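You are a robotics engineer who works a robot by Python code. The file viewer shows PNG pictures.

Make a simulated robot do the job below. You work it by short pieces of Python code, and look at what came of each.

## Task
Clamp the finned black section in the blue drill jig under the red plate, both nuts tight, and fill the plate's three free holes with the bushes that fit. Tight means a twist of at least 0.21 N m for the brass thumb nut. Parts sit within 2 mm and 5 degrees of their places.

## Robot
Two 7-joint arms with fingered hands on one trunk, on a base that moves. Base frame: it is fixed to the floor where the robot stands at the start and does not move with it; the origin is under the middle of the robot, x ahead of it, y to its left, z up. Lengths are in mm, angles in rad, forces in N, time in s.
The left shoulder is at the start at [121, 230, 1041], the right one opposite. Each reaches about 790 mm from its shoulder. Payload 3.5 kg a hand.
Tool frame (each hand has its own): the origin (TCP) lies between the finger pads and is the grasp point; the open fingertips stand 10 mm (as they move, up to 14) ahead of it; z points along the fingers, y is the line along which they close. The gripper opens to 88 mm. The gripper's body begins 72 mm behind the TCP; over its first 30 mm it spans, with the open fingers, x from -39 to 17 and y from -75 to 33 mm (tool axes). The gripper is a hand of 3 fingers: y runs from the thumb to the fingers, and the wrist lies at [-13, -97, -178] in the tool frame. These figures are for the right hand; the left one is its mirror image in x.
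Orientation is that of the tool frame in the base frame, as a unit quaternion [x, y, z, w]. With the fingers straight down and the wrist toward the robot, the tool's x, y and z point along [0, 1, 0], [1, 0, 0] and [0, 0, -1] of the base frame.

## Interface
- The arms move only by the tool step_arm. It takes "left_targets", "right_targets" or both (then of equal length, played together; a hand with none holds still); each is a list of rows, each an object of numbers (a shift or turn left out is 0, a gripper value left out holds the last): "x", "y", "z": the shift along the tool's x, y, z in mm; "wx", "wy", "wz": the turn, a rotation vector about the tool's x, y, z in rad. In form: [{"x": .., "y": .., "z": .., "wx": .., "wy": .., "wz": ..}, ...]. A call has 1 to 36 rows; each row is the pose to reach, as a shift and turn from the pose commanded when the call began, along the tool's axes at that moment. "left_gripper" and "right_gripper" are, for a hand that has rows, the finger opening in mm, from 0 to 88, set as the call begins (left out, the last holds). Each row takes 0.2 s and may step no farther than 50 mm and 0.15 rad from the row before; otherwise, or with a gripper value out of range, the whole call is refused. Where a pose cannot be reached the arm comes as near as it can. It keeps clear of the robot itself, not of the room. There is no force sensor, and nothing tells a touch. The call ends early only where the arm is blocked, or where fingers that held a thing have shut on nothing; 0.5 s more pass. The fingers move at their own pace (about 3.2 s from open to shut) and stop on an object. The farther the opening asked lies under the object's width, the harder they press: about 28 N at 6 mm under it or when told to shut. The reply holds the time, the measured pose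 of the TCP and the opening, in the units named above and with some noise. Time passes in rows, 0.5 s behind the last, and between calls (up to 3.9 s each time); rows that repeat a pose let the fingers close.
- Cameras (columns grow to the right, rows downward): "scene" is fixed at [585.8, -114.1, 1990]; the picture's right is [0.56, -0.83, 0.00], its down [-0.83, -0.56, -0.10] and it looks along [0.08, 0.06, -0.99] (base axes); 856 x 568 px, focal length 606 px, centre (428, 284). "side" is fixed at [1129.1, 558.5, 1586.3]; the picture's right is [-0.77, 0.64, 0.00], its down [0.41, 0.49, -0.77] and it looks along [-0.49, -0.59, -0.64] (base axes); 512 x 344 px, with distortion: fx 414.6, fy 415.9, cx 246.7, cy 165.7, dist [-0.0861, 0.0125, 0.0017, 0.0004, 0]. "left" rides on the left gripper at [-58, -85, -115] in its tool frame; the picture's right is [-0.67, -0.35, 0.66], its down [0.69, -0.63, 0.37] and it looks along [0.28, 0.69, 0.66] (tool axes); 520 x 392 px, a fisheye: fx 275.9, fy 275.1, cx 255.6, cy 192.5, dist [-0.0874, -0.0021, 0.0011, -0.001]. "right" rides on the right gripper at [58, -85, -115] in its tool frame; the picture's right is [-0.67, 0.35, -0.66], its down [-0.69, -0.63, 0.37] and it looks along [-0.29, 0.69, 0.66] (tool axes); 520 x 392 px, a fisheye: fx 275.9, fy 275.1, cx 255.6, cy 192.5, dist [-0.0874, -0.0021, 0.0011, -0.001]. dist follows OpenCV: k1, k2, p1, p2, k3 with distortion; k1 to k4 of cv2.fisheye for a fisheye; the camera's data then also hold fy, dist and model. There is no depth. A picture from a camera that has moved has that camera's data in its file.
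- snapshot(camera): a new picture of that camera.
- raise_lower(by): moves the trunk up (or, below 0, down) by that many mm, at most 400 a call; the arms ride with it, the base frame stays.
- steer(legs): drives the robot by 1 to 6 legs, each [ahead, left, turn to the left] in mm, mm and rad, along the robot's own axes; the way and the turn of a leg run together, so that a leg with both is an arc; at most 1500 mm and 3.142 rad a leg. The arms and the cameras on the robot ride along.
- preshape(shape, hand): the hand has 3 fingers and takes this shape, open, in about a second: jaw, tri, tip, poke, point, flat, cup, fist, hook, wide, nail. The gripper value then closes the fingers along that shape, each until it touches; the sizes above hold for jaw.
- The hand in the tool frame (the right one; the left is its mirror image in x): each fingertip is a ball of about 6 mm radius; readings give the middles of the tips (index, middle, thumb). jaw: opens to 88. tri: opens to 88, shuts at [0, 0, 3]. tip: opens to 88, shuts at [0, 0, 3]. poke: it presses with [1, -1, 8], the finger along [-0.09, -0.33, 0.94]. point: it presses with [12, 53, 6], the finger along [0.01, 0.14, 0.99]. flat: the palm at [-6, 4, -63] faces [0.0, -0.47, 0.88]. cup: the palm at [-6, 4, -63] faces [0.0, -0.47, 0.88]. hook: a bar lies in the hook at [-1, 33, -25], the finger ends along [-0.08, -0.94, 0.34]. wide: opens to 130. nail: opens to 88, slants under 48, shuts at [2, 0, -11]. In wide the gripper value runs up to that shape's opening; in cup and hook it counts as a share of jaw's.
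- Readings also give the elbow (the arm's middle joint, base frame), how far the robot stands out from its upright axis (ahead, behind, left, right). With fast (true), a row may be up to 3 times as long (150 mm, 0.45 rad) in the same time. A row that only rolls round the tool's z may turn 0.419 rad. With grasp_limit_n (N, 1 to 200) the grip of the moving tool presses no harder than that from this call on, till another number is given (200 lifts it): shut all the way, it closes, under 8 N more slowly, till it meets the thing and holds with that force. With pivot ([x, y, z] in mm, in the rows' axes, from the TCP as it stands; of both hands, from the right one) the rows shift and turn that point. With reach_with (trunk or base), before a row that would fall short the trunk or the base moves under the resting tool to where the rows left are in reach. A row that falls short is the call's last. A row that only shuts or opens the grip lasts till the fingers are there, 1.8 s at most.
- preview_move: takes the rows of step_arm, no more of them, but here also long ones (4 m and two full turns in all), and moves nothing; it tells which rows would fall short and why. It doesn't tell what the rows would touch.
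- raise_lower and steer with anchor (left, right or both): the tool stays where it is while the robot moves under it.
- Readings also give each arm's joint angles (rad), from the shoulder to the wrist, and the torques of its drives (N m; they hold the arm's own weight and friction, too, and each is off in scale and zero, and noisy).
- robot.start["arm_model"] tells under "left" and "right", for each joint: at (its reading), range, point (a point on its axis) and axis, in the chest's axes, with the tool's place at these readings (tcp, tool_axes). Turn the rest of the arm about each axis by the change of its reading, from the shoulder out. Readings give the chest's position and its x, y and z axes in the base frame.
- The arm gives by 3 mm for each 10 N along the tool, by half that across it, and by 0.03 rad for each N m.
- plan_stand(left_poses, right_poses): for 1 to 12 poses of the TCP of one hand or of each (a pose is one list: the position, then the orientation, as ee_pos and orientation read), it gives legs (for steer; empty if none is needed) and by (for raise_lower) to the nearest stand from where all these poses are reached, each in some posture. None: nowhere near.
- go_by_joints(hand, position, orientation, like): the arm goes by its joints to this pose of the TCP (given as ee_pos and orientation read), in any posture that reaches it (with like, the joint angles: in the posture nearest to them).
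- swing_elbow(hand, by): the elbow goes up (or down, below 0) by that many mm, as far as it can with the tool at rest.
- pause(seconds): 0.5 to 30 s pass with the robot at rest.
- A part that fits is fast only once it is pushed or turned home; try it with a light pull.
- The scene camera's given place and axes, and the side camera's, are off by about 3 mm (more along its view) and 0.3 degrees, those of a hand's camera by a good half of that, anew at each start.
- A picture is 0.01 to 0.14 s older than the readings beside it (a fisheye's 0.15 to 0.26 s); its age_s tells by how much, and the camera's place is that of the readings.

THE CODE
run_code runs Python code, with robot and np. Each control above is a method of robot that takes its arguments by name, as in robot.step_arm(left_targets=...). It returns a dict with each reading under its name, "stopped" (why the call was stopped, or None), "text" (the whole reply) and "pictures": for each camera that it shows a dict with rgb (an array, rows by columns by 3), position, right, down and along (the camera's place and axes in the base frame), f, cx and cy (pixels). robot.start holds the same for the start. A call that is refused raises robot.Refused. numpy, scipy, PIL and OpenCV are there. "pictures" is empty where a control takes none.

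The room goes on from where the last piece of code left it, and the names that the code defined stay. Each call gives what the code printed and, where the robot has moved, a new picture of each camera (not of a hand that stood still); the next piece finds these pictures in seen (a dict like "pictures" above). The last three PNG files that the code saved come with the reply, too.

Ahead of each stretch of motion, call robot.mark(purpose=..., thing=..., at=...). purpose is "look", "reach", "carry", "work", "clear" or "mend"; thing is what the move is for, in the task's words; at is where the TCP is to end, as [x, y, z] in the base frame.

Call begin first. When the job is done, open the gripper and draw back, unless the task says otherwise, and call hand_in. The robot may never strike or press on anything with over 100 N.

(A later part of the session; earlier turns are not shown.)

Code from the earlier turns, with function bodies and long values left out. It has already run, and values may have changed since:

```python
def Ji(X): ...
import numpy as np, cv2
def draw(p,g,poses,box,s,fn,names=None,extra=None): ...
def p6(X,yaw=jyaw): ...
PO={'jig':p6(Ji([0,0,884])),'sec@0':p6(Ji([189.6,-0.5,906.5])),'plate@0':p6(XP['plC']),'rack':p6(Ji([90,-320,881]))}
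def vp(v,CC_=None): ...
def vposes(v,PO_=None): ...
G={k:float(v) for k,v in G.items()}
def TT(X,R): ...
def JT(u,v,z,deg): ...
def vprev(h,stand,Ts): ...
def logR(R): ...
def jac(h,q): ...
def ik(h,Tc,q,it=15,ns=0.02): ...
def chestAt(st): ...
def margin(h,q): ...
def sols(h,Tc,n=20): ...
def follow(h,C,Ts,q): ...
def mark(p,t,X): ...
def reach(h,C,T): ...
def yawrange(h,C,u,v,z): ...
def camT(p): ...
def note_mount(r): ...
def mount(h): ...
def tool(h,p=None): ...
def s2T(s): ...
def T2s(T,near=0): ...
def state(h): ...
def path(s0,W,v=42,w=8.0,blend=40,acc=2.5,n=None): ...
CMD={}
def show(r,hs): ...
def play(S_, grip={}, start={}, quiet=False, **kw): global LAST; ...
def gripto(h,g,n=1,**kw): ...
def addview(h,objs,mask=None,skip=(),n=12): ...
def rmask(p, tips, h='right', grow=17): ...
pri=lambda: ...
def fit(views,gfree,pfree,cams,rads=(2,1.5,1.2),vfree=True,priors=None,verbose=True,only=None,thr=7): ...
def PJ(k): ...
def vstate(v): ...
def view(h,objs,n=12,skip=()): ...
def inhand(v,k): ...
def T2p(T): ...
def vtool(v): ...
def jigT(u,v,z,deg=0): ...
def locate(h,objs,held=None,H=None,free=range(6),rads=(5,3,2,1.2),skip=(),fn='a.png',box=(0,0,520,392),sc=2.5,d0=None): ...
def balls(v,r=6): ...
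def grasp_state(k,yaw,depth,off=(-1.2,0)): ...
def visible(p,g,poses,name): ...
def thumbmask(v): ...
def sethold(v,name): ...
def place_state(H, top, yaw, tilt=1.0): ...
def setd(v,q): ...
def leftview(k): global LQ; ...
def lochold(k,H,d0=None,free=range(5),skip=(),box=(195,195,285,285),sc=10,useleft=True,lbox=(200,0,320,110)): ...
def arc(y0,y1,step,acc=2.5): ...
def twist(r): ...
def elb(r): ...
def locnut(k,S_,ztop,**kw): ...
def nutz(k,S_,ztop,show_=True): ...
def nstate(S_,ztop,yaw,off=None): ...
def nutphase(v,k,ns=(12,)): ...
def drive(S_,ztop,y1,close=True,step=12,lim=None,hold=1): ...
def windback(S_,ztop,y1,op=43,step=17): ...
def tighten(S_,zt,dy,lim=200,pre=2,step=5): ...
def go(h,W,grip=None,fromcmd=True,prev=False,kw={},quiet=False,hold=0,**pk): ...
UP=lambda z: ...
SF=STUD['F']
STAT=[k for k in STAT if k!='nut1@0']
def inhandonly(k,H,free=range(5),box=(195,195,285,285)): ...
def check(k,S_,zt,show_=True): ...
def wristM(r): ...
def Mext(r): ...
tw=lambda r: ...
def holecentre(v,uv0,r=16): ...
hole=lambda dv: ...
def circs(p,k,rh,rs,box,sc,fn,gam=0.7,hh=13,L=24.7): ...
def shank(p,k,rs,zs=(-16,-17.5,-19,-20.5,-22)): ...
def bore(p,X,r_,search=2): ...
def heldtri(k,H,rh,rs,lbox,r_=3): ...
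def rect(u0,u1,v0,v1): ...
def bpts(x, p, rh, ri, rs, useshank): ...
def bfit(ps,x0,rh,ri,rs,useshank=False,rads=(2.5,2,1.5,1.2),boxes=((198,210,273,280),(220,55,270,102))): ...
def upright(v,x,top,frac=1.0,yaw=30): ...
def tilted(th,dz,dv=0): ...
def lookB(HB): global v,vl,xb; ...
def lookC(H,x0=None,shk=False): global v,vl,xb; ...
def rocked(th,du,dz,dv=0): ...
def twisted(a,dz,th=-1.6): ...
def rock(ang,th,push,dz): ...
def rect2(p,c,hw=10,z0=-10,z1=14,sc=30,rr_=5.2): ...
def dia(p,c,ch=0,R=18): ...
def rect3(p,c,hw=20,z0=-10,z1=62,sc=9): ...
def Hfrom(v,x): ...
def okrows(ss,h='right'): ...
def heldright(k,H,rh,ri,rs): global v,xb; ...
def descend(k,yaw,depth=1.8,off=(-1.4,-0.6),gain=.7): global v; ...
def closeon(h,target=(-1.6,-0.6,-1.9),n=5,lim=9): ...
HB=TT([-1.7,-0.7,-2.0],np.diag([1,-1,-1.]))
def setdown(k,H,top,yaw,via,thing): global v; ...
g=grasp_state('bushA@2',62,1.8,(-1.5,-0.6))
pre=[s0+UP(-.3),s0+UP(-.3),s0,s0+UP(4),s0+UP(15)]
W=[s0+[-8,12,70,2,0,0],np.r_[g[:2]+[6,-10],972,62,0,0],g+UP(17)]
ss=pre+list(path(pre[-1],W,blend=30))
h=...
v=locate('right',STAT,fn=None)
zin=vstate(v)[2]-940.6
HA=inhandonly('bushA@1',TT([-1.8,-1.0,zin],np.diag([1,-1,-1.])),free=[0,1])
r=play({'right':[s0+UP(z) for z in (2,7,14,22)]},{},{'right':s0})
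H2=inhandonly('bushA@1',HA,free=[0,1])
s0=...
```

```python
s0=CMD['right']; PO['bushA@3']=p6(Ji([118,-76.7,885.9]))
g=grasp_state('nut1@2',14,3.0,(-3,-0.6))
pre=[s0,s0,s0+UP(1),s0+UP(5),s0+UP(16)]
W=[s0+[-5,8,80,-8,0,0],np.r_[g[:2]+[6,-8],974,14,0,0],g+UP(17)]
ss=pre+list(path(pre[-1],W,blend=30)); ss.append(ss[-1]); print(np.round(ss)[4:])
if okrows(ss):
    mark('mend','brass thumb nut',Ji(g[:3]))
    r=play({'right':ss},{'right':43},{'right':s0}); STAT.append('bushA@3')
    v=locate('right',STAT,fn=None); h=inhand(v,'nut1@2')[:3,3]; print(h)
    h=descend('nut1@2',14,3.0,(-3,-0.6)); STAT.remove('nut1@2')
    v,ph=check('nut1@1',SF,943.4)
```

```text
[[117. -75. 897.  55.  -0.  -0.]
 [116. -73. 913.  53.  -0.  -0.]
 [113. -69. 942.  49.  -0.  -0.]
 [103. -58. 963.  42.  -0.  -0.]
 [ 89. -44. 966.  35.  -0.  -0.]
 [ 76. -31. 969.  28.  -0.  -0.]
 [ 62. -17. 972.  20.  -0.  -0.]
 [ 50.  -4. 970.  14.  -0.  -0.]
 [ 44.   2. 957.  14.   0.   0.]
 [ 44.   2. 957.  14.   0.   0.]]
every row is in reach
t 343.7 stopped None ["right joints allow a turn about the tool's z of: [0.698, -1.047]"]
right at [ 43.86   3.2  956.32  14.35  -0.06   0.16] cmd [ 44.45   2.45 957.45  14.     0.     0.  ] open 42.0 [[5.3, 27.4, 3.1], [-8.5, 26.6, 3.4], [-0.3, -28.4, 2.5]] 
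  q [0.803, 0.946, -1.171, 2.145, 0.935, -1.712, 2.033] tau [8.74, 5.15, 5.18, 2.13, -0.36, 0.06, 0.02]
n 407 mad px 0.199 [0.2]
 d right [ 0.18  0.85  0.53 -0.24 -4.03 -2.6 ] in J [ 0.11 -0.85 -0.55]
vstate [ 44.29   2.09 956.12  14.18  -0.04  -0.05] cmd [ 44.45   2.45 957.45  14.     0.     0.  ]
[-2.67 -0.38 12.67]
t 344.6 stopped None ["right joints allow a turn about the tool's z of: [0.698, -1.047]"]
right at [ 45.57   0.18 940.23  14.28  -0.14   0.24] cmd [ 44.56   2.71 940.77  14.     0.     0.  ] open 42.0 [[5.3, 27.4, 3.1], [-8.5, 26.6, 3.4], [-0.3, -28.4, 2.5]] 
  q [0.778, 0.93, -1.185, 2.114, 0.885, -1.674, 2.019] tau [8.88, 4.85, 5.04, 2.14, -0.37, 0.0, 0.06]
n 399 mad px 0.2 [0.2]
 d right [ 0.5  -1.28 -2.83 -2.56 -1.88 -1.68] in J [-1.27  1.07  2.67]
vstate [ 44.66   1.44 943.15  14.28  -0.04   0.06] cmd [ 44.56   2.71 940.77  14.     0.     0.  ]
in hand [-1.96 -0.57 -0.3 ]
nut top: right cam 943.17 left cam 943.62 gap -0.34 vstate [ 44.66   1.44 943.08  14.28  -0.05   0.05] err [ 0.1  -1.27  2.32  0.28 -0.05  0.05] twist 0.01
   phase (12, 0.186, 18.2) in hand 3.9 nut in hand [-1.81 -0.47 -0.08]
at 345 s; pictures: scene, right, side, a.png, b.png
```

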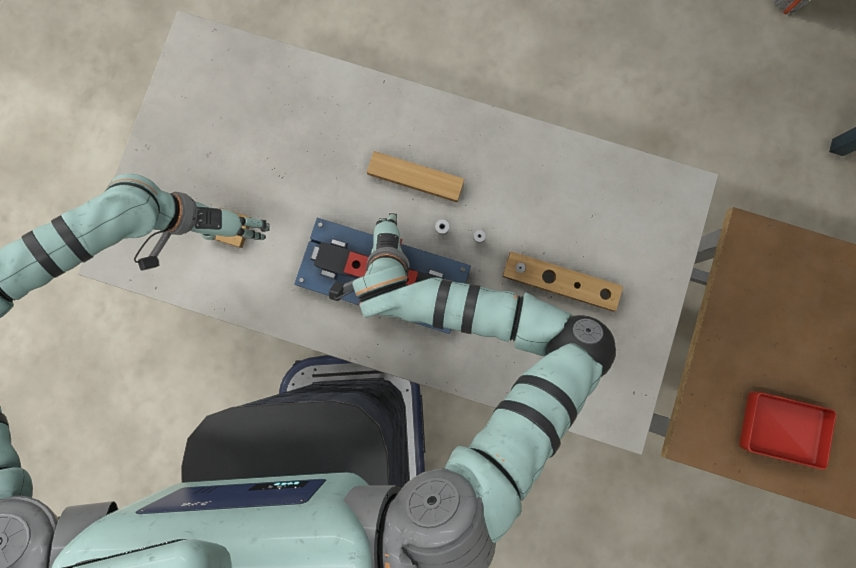

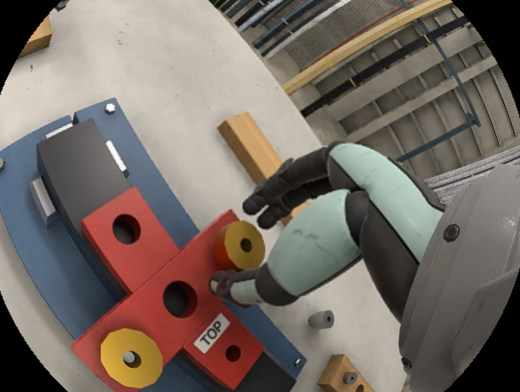

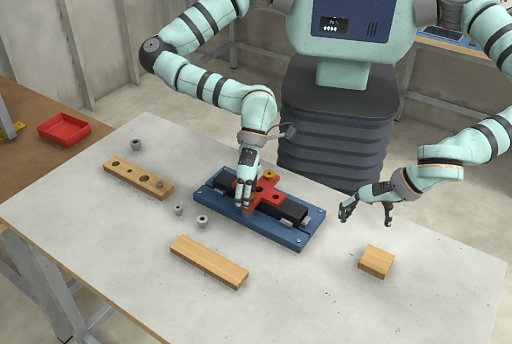

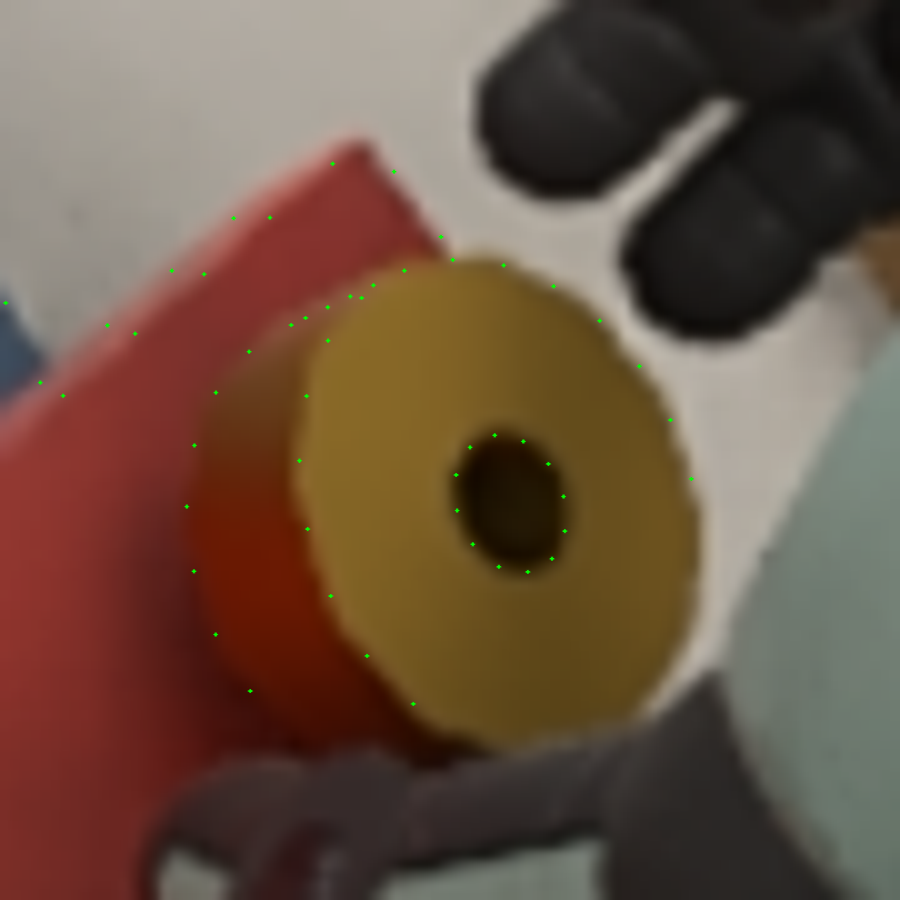

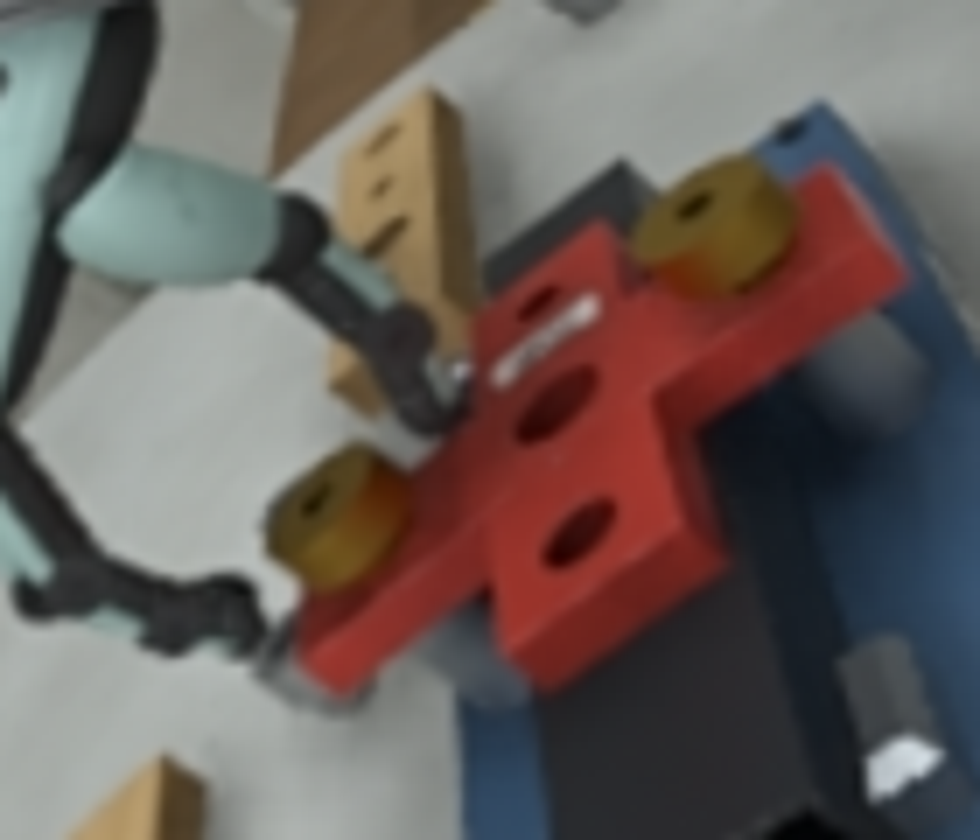

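```python
s0=CMD['right']; ZT=942.5
ss=[nstate(SF,ZT,14,(-3.7,-.6))]*5+[nstate(SF,ZT,14+d,(o,-0.6)) for d,o in ((3,-3.9),(8,-4.3),(12,-4.7),(14,-4.9))]
r=play({'right':ss},{'right':0},{'right':s0},grasp_limit_n=14)
v,ph=check('nut1@1',SF,943.4); print('tw',tw(r),Mext(r)); h=inhand(v,'nut1@1')[:3,3]
if -4<h[0]<0.5:
    s0=CMD['right']
    ss=[nstate(SF,ZT,28+d,(o,-0.6)) for d,o in ((1,-5.2),(4,-5.8),(9,-6.3),(14,-6.7))]
    r=play({'right':ss},{'right':0},{'right':s0},grasp_limit_n=200)
    v,ph=check('nut1@1',SF,943.4); print('tw',tw(r),Mext(r))
```

```text
t 347.2 stopped None ["right joints allow a turn about the tool's z of: [1.047, -0.873]"]
right at [ 41.9    4.89 938.71  28.06  -0.     0.19] cmd [ 42.82   4.01 939.9   28.     0.     0.  ] open 21.1 [[5.5, 14.2, 3.2], [-10.5, 15.7, 3.3], [1.6, -16.5, 2.0]] 
  q [0.791, 1.0, -1.213, 2.117, 0.815, -1.403, 1.728] tau [8.36, 5.08, 4.66, 1.66, -0.24, -0.1, 0.0]
nut top: right cam 943.18 left cam 943.50 gap -0.32 vstate [ 42.95   4.78 939.05  27.98   0.12  -0.07] err [ 0.13  0.77 -0.85 -0.02  0.12 -0.07] twist -0.00
   phase (12, 0.259, 21.8) in hand 23.8 nut in hand [-5.16 -0.84 -4.14]
tw -0.022415682181891213 [ 0.14 -0.15  0.05]
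at 347 s; pictures: scene, right, side, a.png, b.png
```

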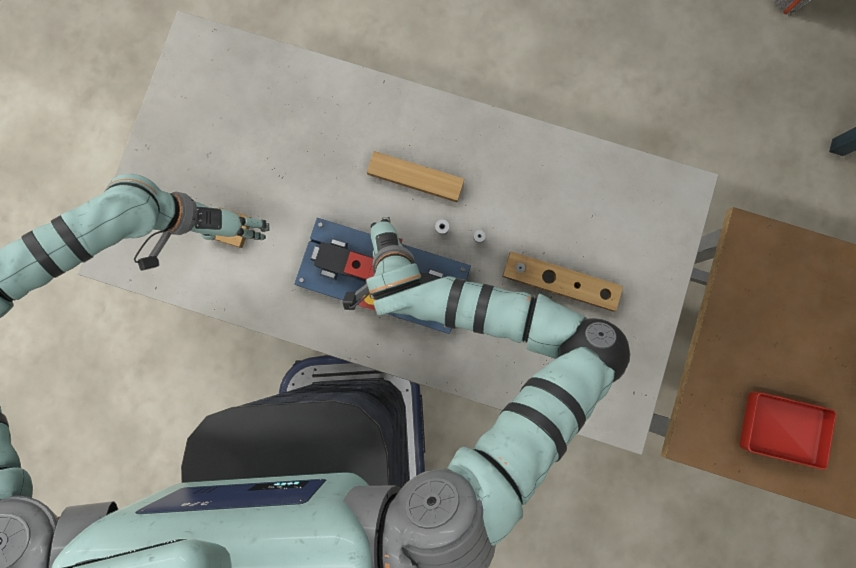

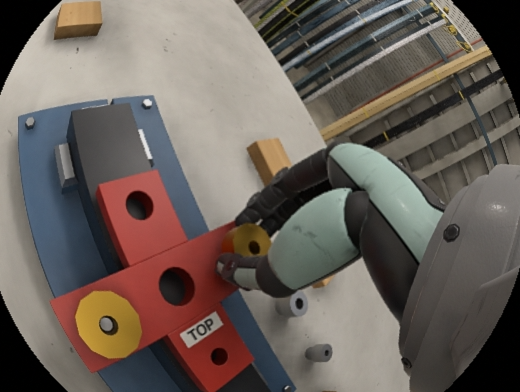

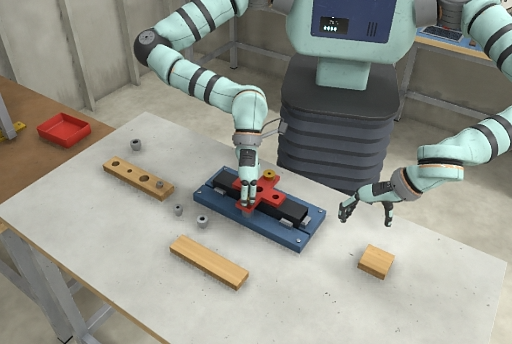

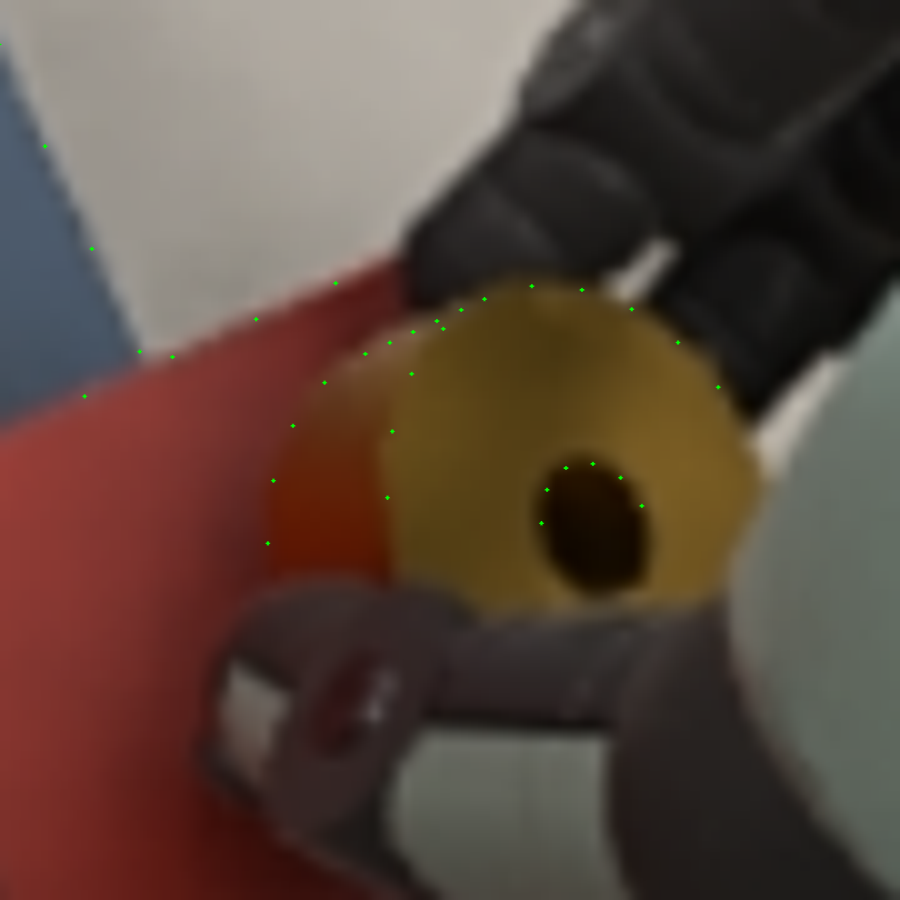

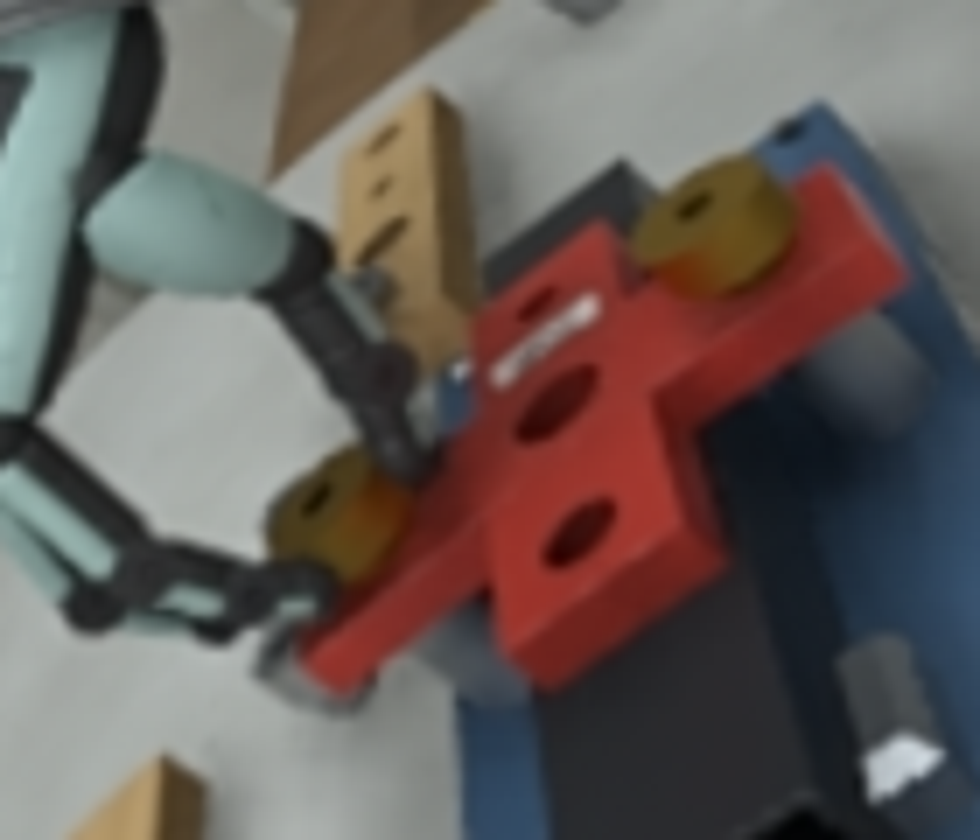

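```python
s0=CMD['right']; ZT=943.1
ss=[nstate(SF,ZT,28+d,(o,-0.6)) for d,o in ((3,-4.0),(8,-3.4),(12,-3.4),(14,-3.6))]
r=play({'right':ss},{},{'right':s0})
v,ph=check('nut1@1',SF,943.4); print('tw',tw(r),Mext(r)); h=inhand(v,'nut1@1')[:3,3]
if -3.5<h[0]<1.5:
    s0=CMD['right']
    ss=[nstate(SF,ZT,42+d,(o,-0.6)) for d,o in ((1,-4.0),(4,-4.6),(8,-5.2),(12,-5.6))]
    r=play({'right':ss},{'right':0},{'right':s0},grasp_limit_n=200)
    v,ph=check('nut1@1',SF,943.4); print('tw',tw(r),Mext(r))
```

```text
t 348.5 stopped None ["right joints allow a turn about the tool's z of: [1.222, -0.524]"]
right at [ 42.9    3.4  939.95  41.94   0.02   0.12] cmd [ 42.63   2.47 940.5   42.     0.     0.  ] open 20.7 [[3.8, 14.1, 3.2], [-10.5, 15.7, 3.3], [3.5, -17.1, 2.2]] 
  q [0.817, 1.073, -1.244, 2.1, 0.81, -1.129, 1.407] tau [8.54, 8.26, 5.0, 1.0, -0.36, -0.56, -0.3]
nut top: right cam 943.48 left cam 943.45 gap -0.02 vstate [ 42.46   4.41 939.27  41.2    0.17  -0.18] err [-0.17  1.93 -1.23 -0.8   0.17 -0.18] twist -0.26
   phase (12, 0.2, 22.0) in hand 10.8 nut in hand [-4.61 -1.64 -4.22]
tw -0.27806021015893945 [ 0.4  -0.64  0.04]
at 348 s; pictures: scene, right, side, a.png, b.png
```

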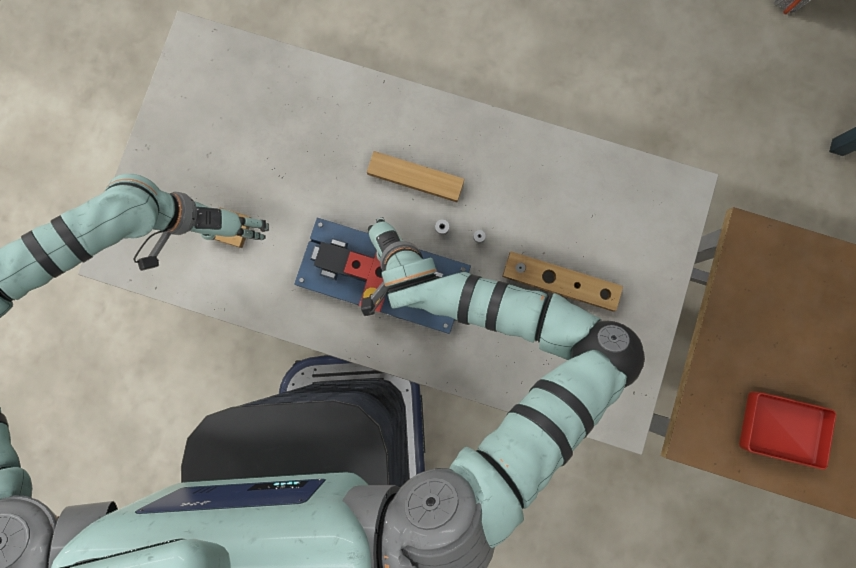

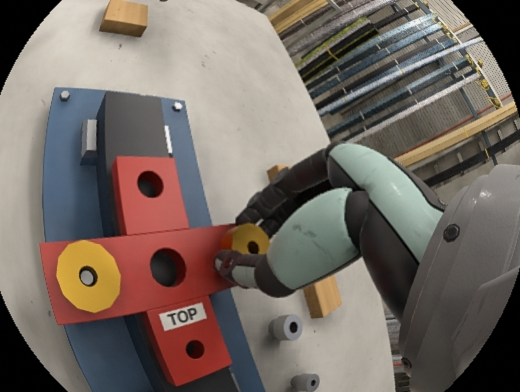

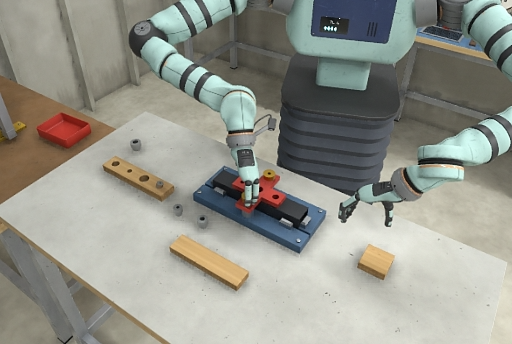

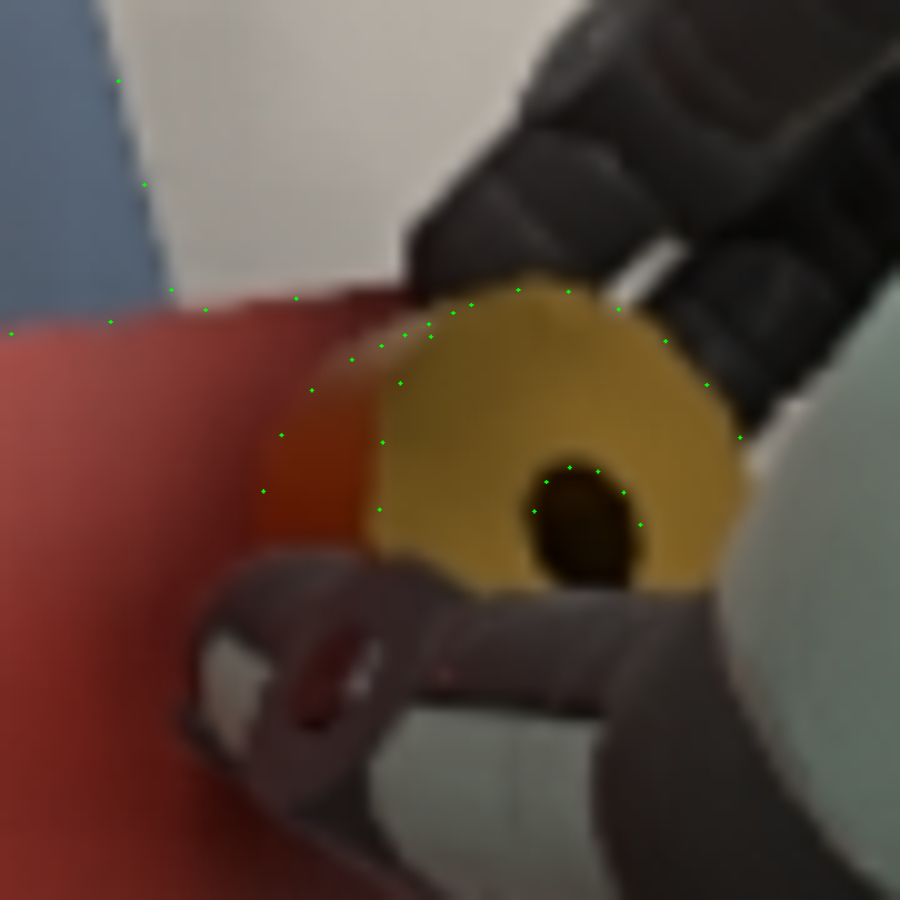

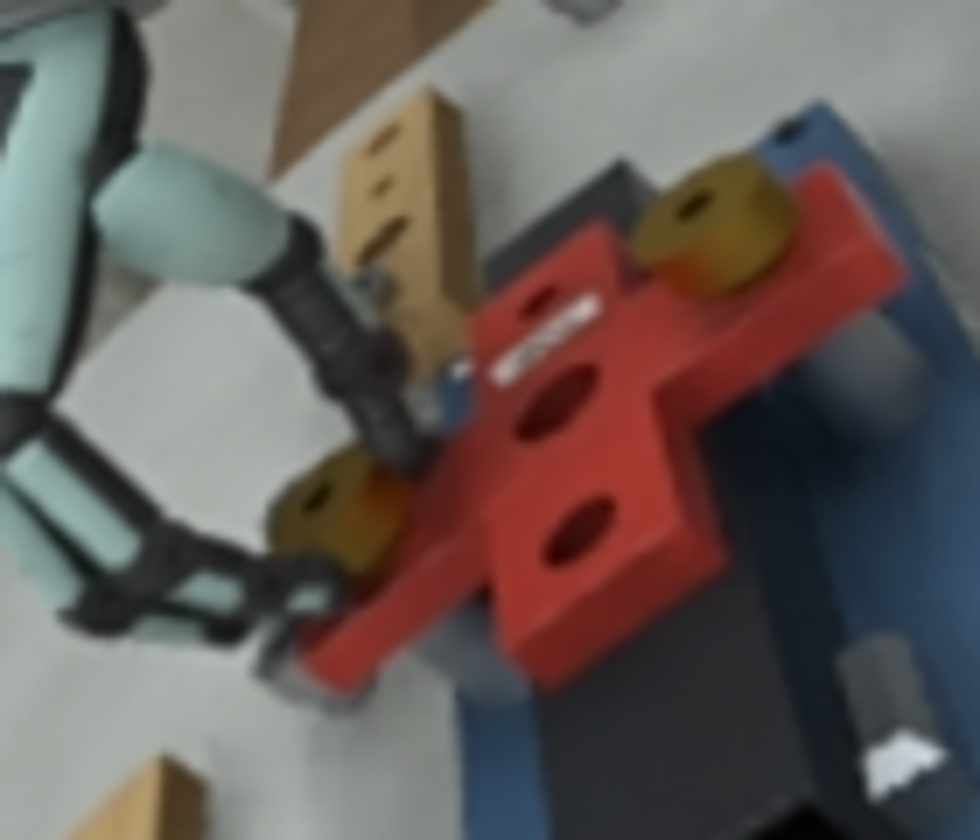

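```python
s0=CMD['right']; ZT=943.5
ss=[nstate(SF,ZT,42+d,(o,-0.4)) for d,o in ((2,-3.2),(6,-2.8),(11,-2.6),(14,-2.6))]
r=play({'right':ss},{'right':0},{'right':s0},grasp_limit_n=21)
v,ph=check('nut1@1',SF,943.4); print('tw',tw(r),Mext(r))
```

```text
t 349.9 stopped None ["right joints allow a turn about the tool's z of: [1.396, -0.349]"]
right at [ 36.27   5.45 939.7   56.14   0.31   0.16] cmd [ 42.66   1.18 940.9   56.     0.     0.  ] open 19.2 [[5.4, 8.7, 0.6], [-8.5, 16.9, 4.2], [2.4, -13.8, 1.4]] 
  q [0.887, 1.127, -1.328, 2.059, 0.871, -0.857, 1.066] tau [11.85, 13.7, 7.47, -4.58, -1.9, -2.09, -0.55]
nut top: right cam 943.91 left cam 943.30 gap 0.41 vstate [ 36.99   5.95 938.81  55.67   0.65   0.23] err [-5.68  4.76 -2.09 -0.33  0.65  0.23] twist -0.21
   phase (12, 0.244, 24.4) in hand 28.7 nut in hand [-9.99 -1.   -5.2 ]
tw -0.234007544821843 [-0.13 -2.53  1.16]
at 350 s; pictures: scene, right, side, a.png, b.png
```

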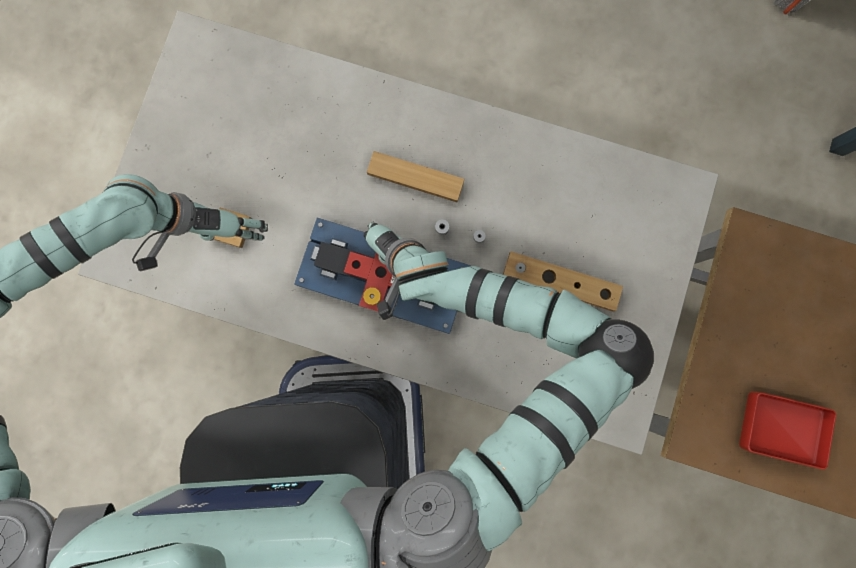

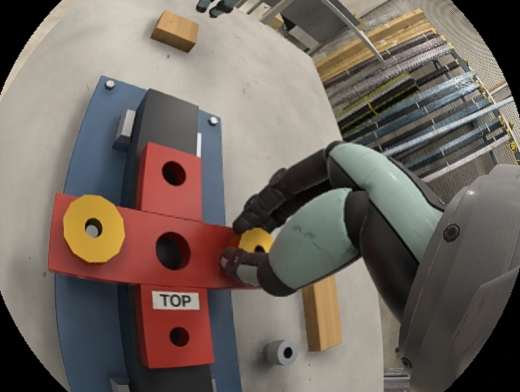

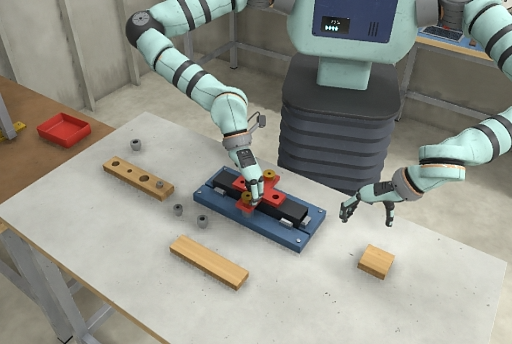

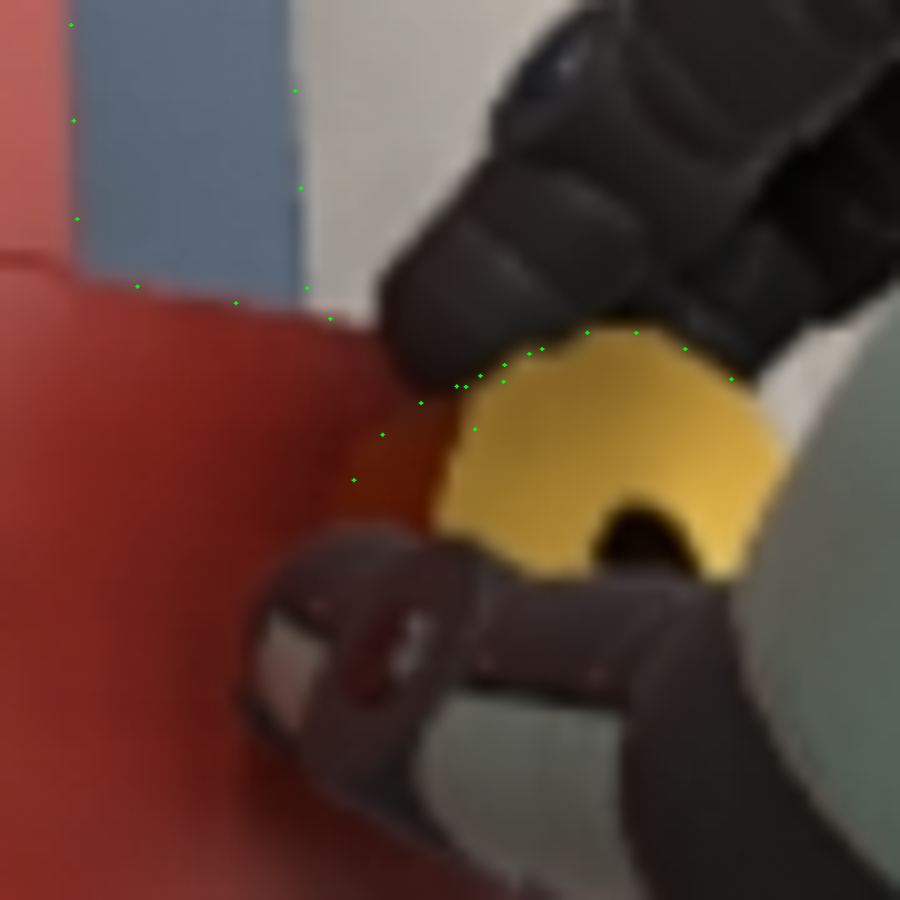

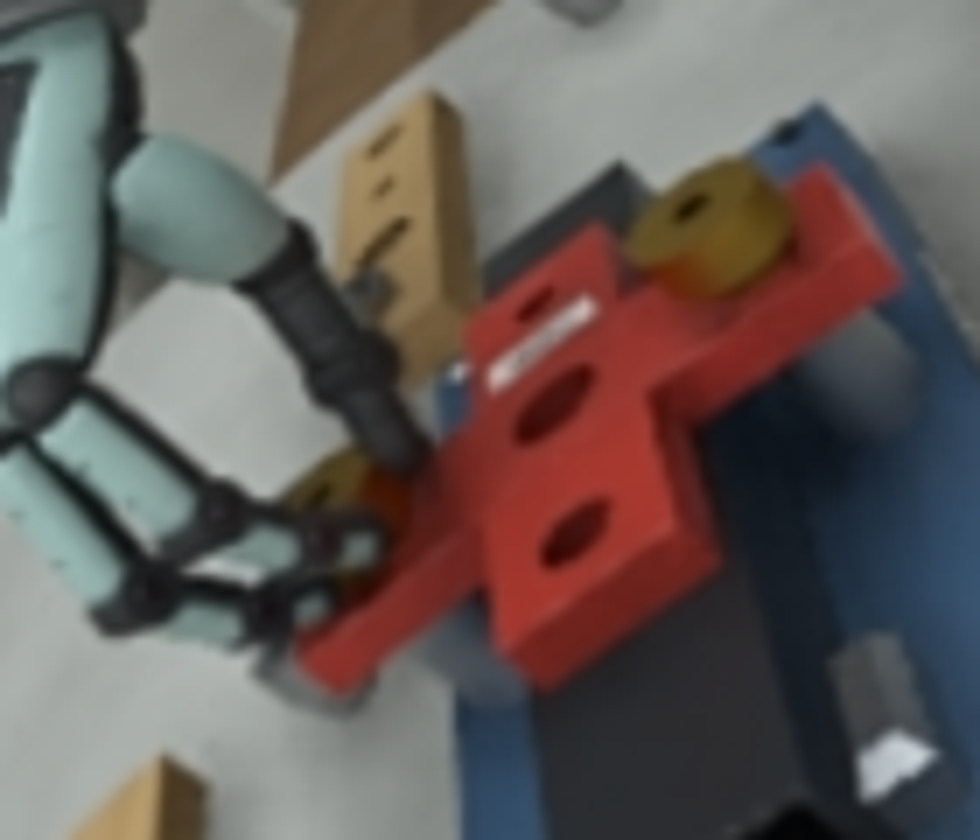

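```python
s0=CMD['right']; ZT=943.0
sa=np.r_[40,3.5,940,56,0,0]
ss=[sa,sa,(sa+nstate(SF,ZT,54,(1,-.6)))/2]+[nstate(SF,ZT,y,(0.8,-.6)) for y in (50,42,34,28,26,26)]
r=play({'right':ss},{'right':40},{'right':s0})
v,ph=check('nut1@1',SF,943.4); print('tw',tw(r),Mext(r))
```

```text
t 352.0 stopped None ["right joints allow a turn about the tool's z of: [0.873, -0.873]"]
right at [ 43.72  -1.75 940.28  26.18  -0.03   0.21] cmd [ 45.48  -1.06 940.4   26.     0.     0.  ] open 41.0 [[5.2, 25.5, 3.4], [-9.9, 26.4, 2.7], [-0.2, -26.9, 2.7]] 
  q [0.78, 1.009, -1.199, 2.122, 0.822, -1.426, 1.754] tau [9.4, 4.86, 4.92, 1.67, -0.31, 0.08, 0.01]
nut top: right cam 943.16 left cam 943.63 gap -0.34 vstate [ 45.07  -1.88 940.92  26.07   0.16  -0.09] err [-0.41 -0.82  0.52  0.07  0.16 -0.09] twist -0.04
   phase (12, 0.154, 20.3) in hand 24.2 nut in hand [ 1.53  0.23 -2.23]
tw -0.060176325424187466 [ 0.    0.04 -0.08]
at 352 s; pictures: scene, right, side, a.png, b.png
```

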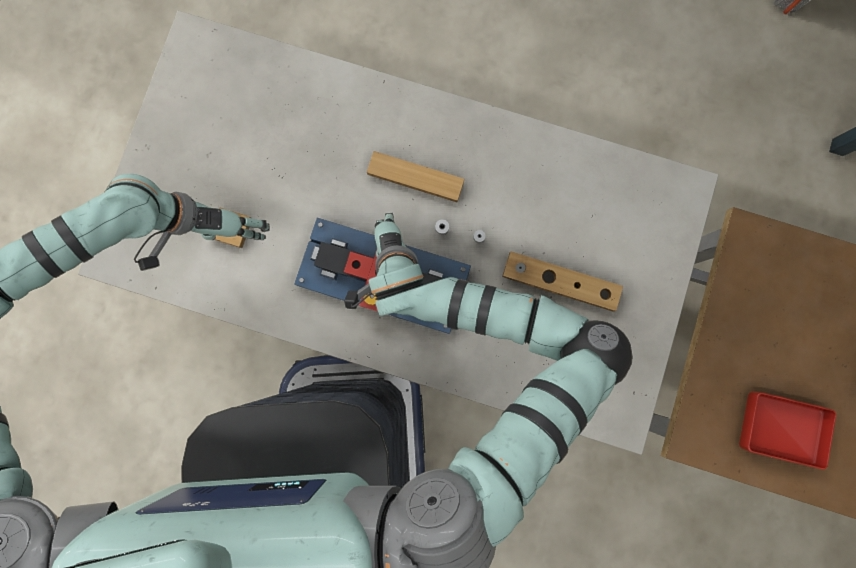

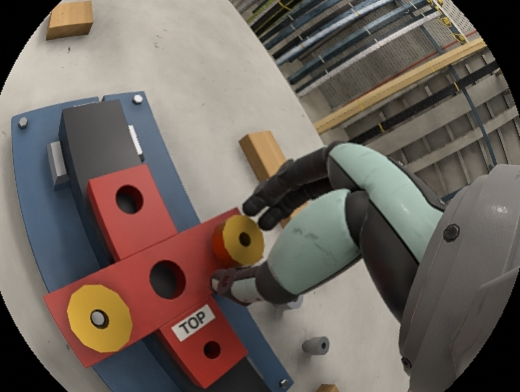

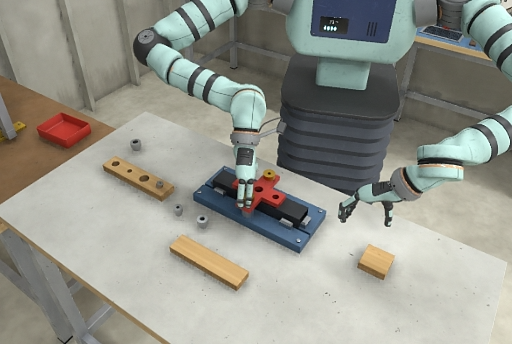

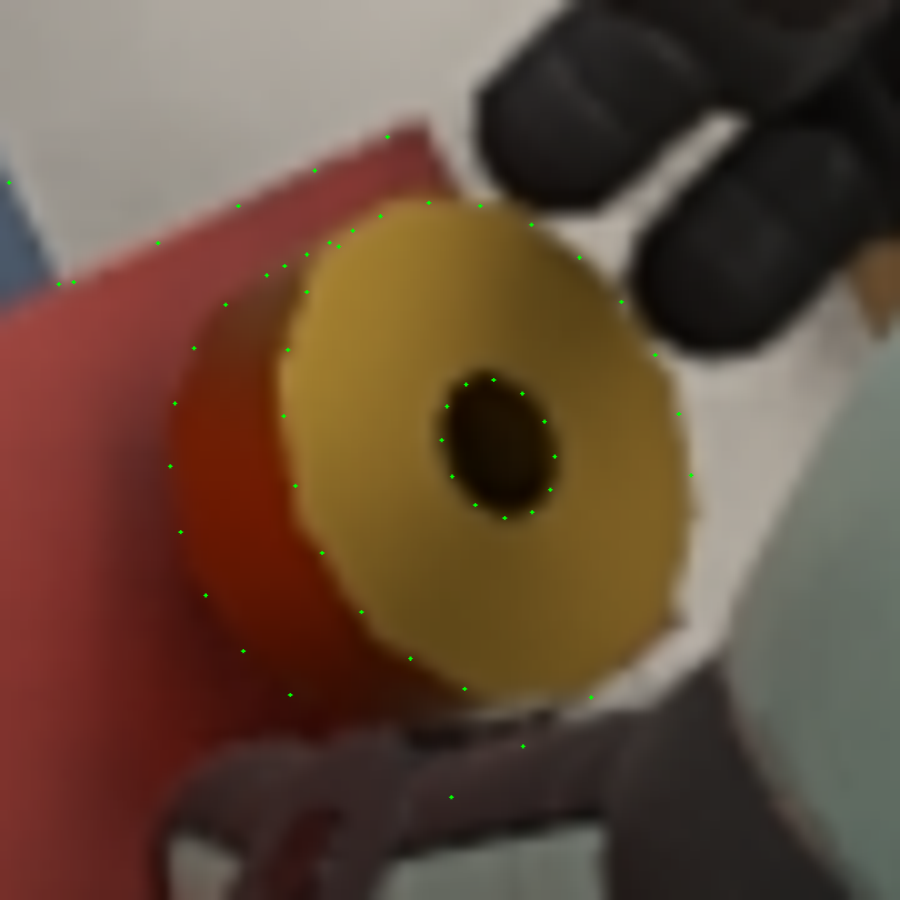

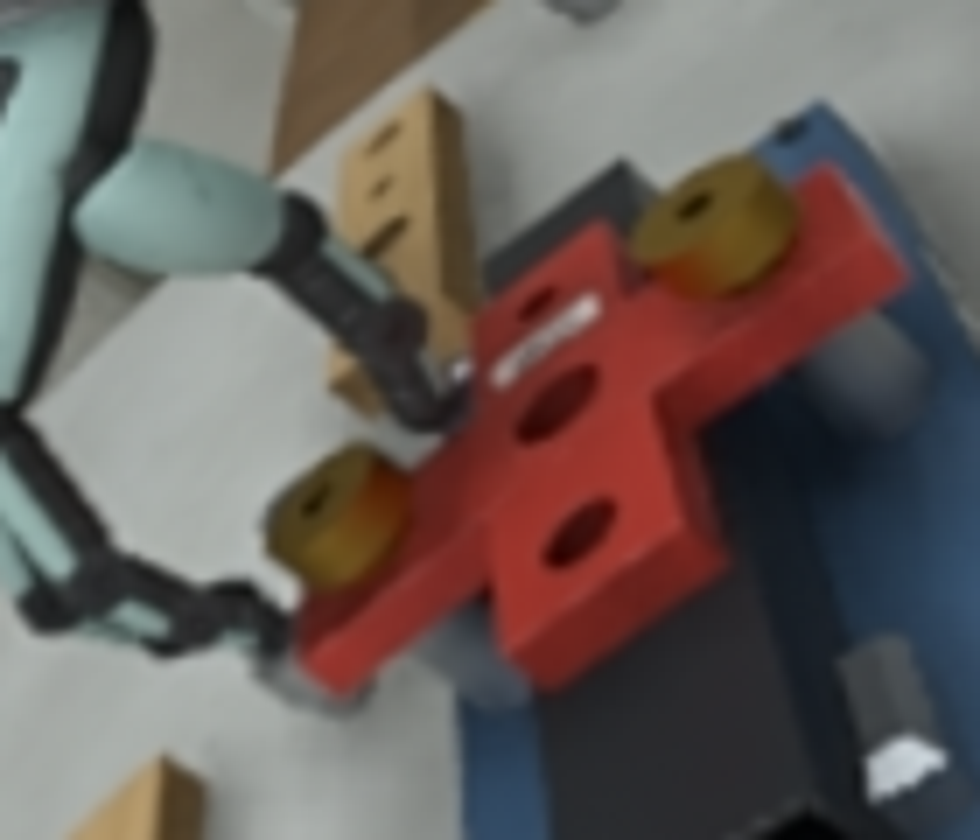

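```python
s0=CMD['right']; ZT=942.8
ss=[nstate(SF,ZT,26,(-0.3,-1.1))]*4+[nstate(SF,ZT,26+d,(o,-1.0)) for d,o in ((2,-0.3),(6,-0.2),(10,0))]
r=play({'right':ss},{'right':0},{'right':s0},grasp_limit_n=14)
v,ph=check('nut1@1',SF,943.4); print('tw',tw(r),Mext(r)); h=inhand(v,'nut1@1')[:3,3]
if -2.5<h[0]<2.5:
    s0=CMD['right']
    ss=[nstate(SF,ZT,36+d,(o,-0.8)) for d,o in ((2,0),(6,0),(11,0.1),(15,0.2))]
    r=play({'right':ss},{'right':0},{'right':s0},grasp_limit_n=200)
    v,ph=check('nut1@1',SF,943.4); print('tw',tw(r),Mext(r))
```

```text
t 353.9 stopped None ["right joints allow a turn about the tool's z of: [1.047, -0.698]"]
right at [ 44.     0.49 939.25  35.81  -0.    -0.11] cmd [ 45.4   -0.02 940.2   36.     0.     0.  ] open 22.7 [[5.7, 17.8, 2.9], [-9.0, 15.1, 2.4], [1.1, -18.2, 1.0]] 
  q [0.817, 1.063, -1.246, 2.112, 0.799, -1.227, 1.552] tau [9.16, 6.68, 5.83, 0.76, -0.66, -0.16, -0.02]
nut top: right cam 943.10 left cam 943.43 gap -0.40 vstate [ 45.05  -0.63 939.58  35.63   0.1   -0.33] err [-0.35 -0.62 -0.62 -0.37  0.1  -0.33] twist -0.04
   phase (12, 0.267, 21.2) in hand 15.6 nut in hand [ 0.62 -0.13 -3.52]
tw -0.06309592748306886 [-0.33 -0.24  0.09]
t 355.2 stopped None ["right joints allow a turn about the tool's z of: [1.396, -0.349]"]
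right at [ 45.22  -0.56 938.75  50.63   0.11   0.03] cmd [ 45.25  -0.11 940.2   51.     0.     0.  ] open 16.9 [[7.0, 15.8, 3.5], [-9.7, 13.9, 2.8], [7.5, -15.5, 2.3]] 
  q [0.864, 1.127, -1.297, 2.077, 0.846, -0.944, 1.19] tau [7.99, 6.19, 4.53, 1.5, -0.2, -0.01, -0.16]
nut top: right cam 943.22 left cam 943.51 gap -0.28 vstate [ 45.06  -0.83 939.66  50.01   0.17  -0.25] err [-0.19 -0.72 -0.54 -0.99  0.17 -0.25] twist -0.20
   phase (12, 0.222, 24.7) in hand 4.7 nut in hand [ 0.79  0.02 -3.56]
tw -0.21799051438300646 [ 0.25 -0.13 -0.16]
at 355 s; pictures: scene, right, side, a.png, b.png
```

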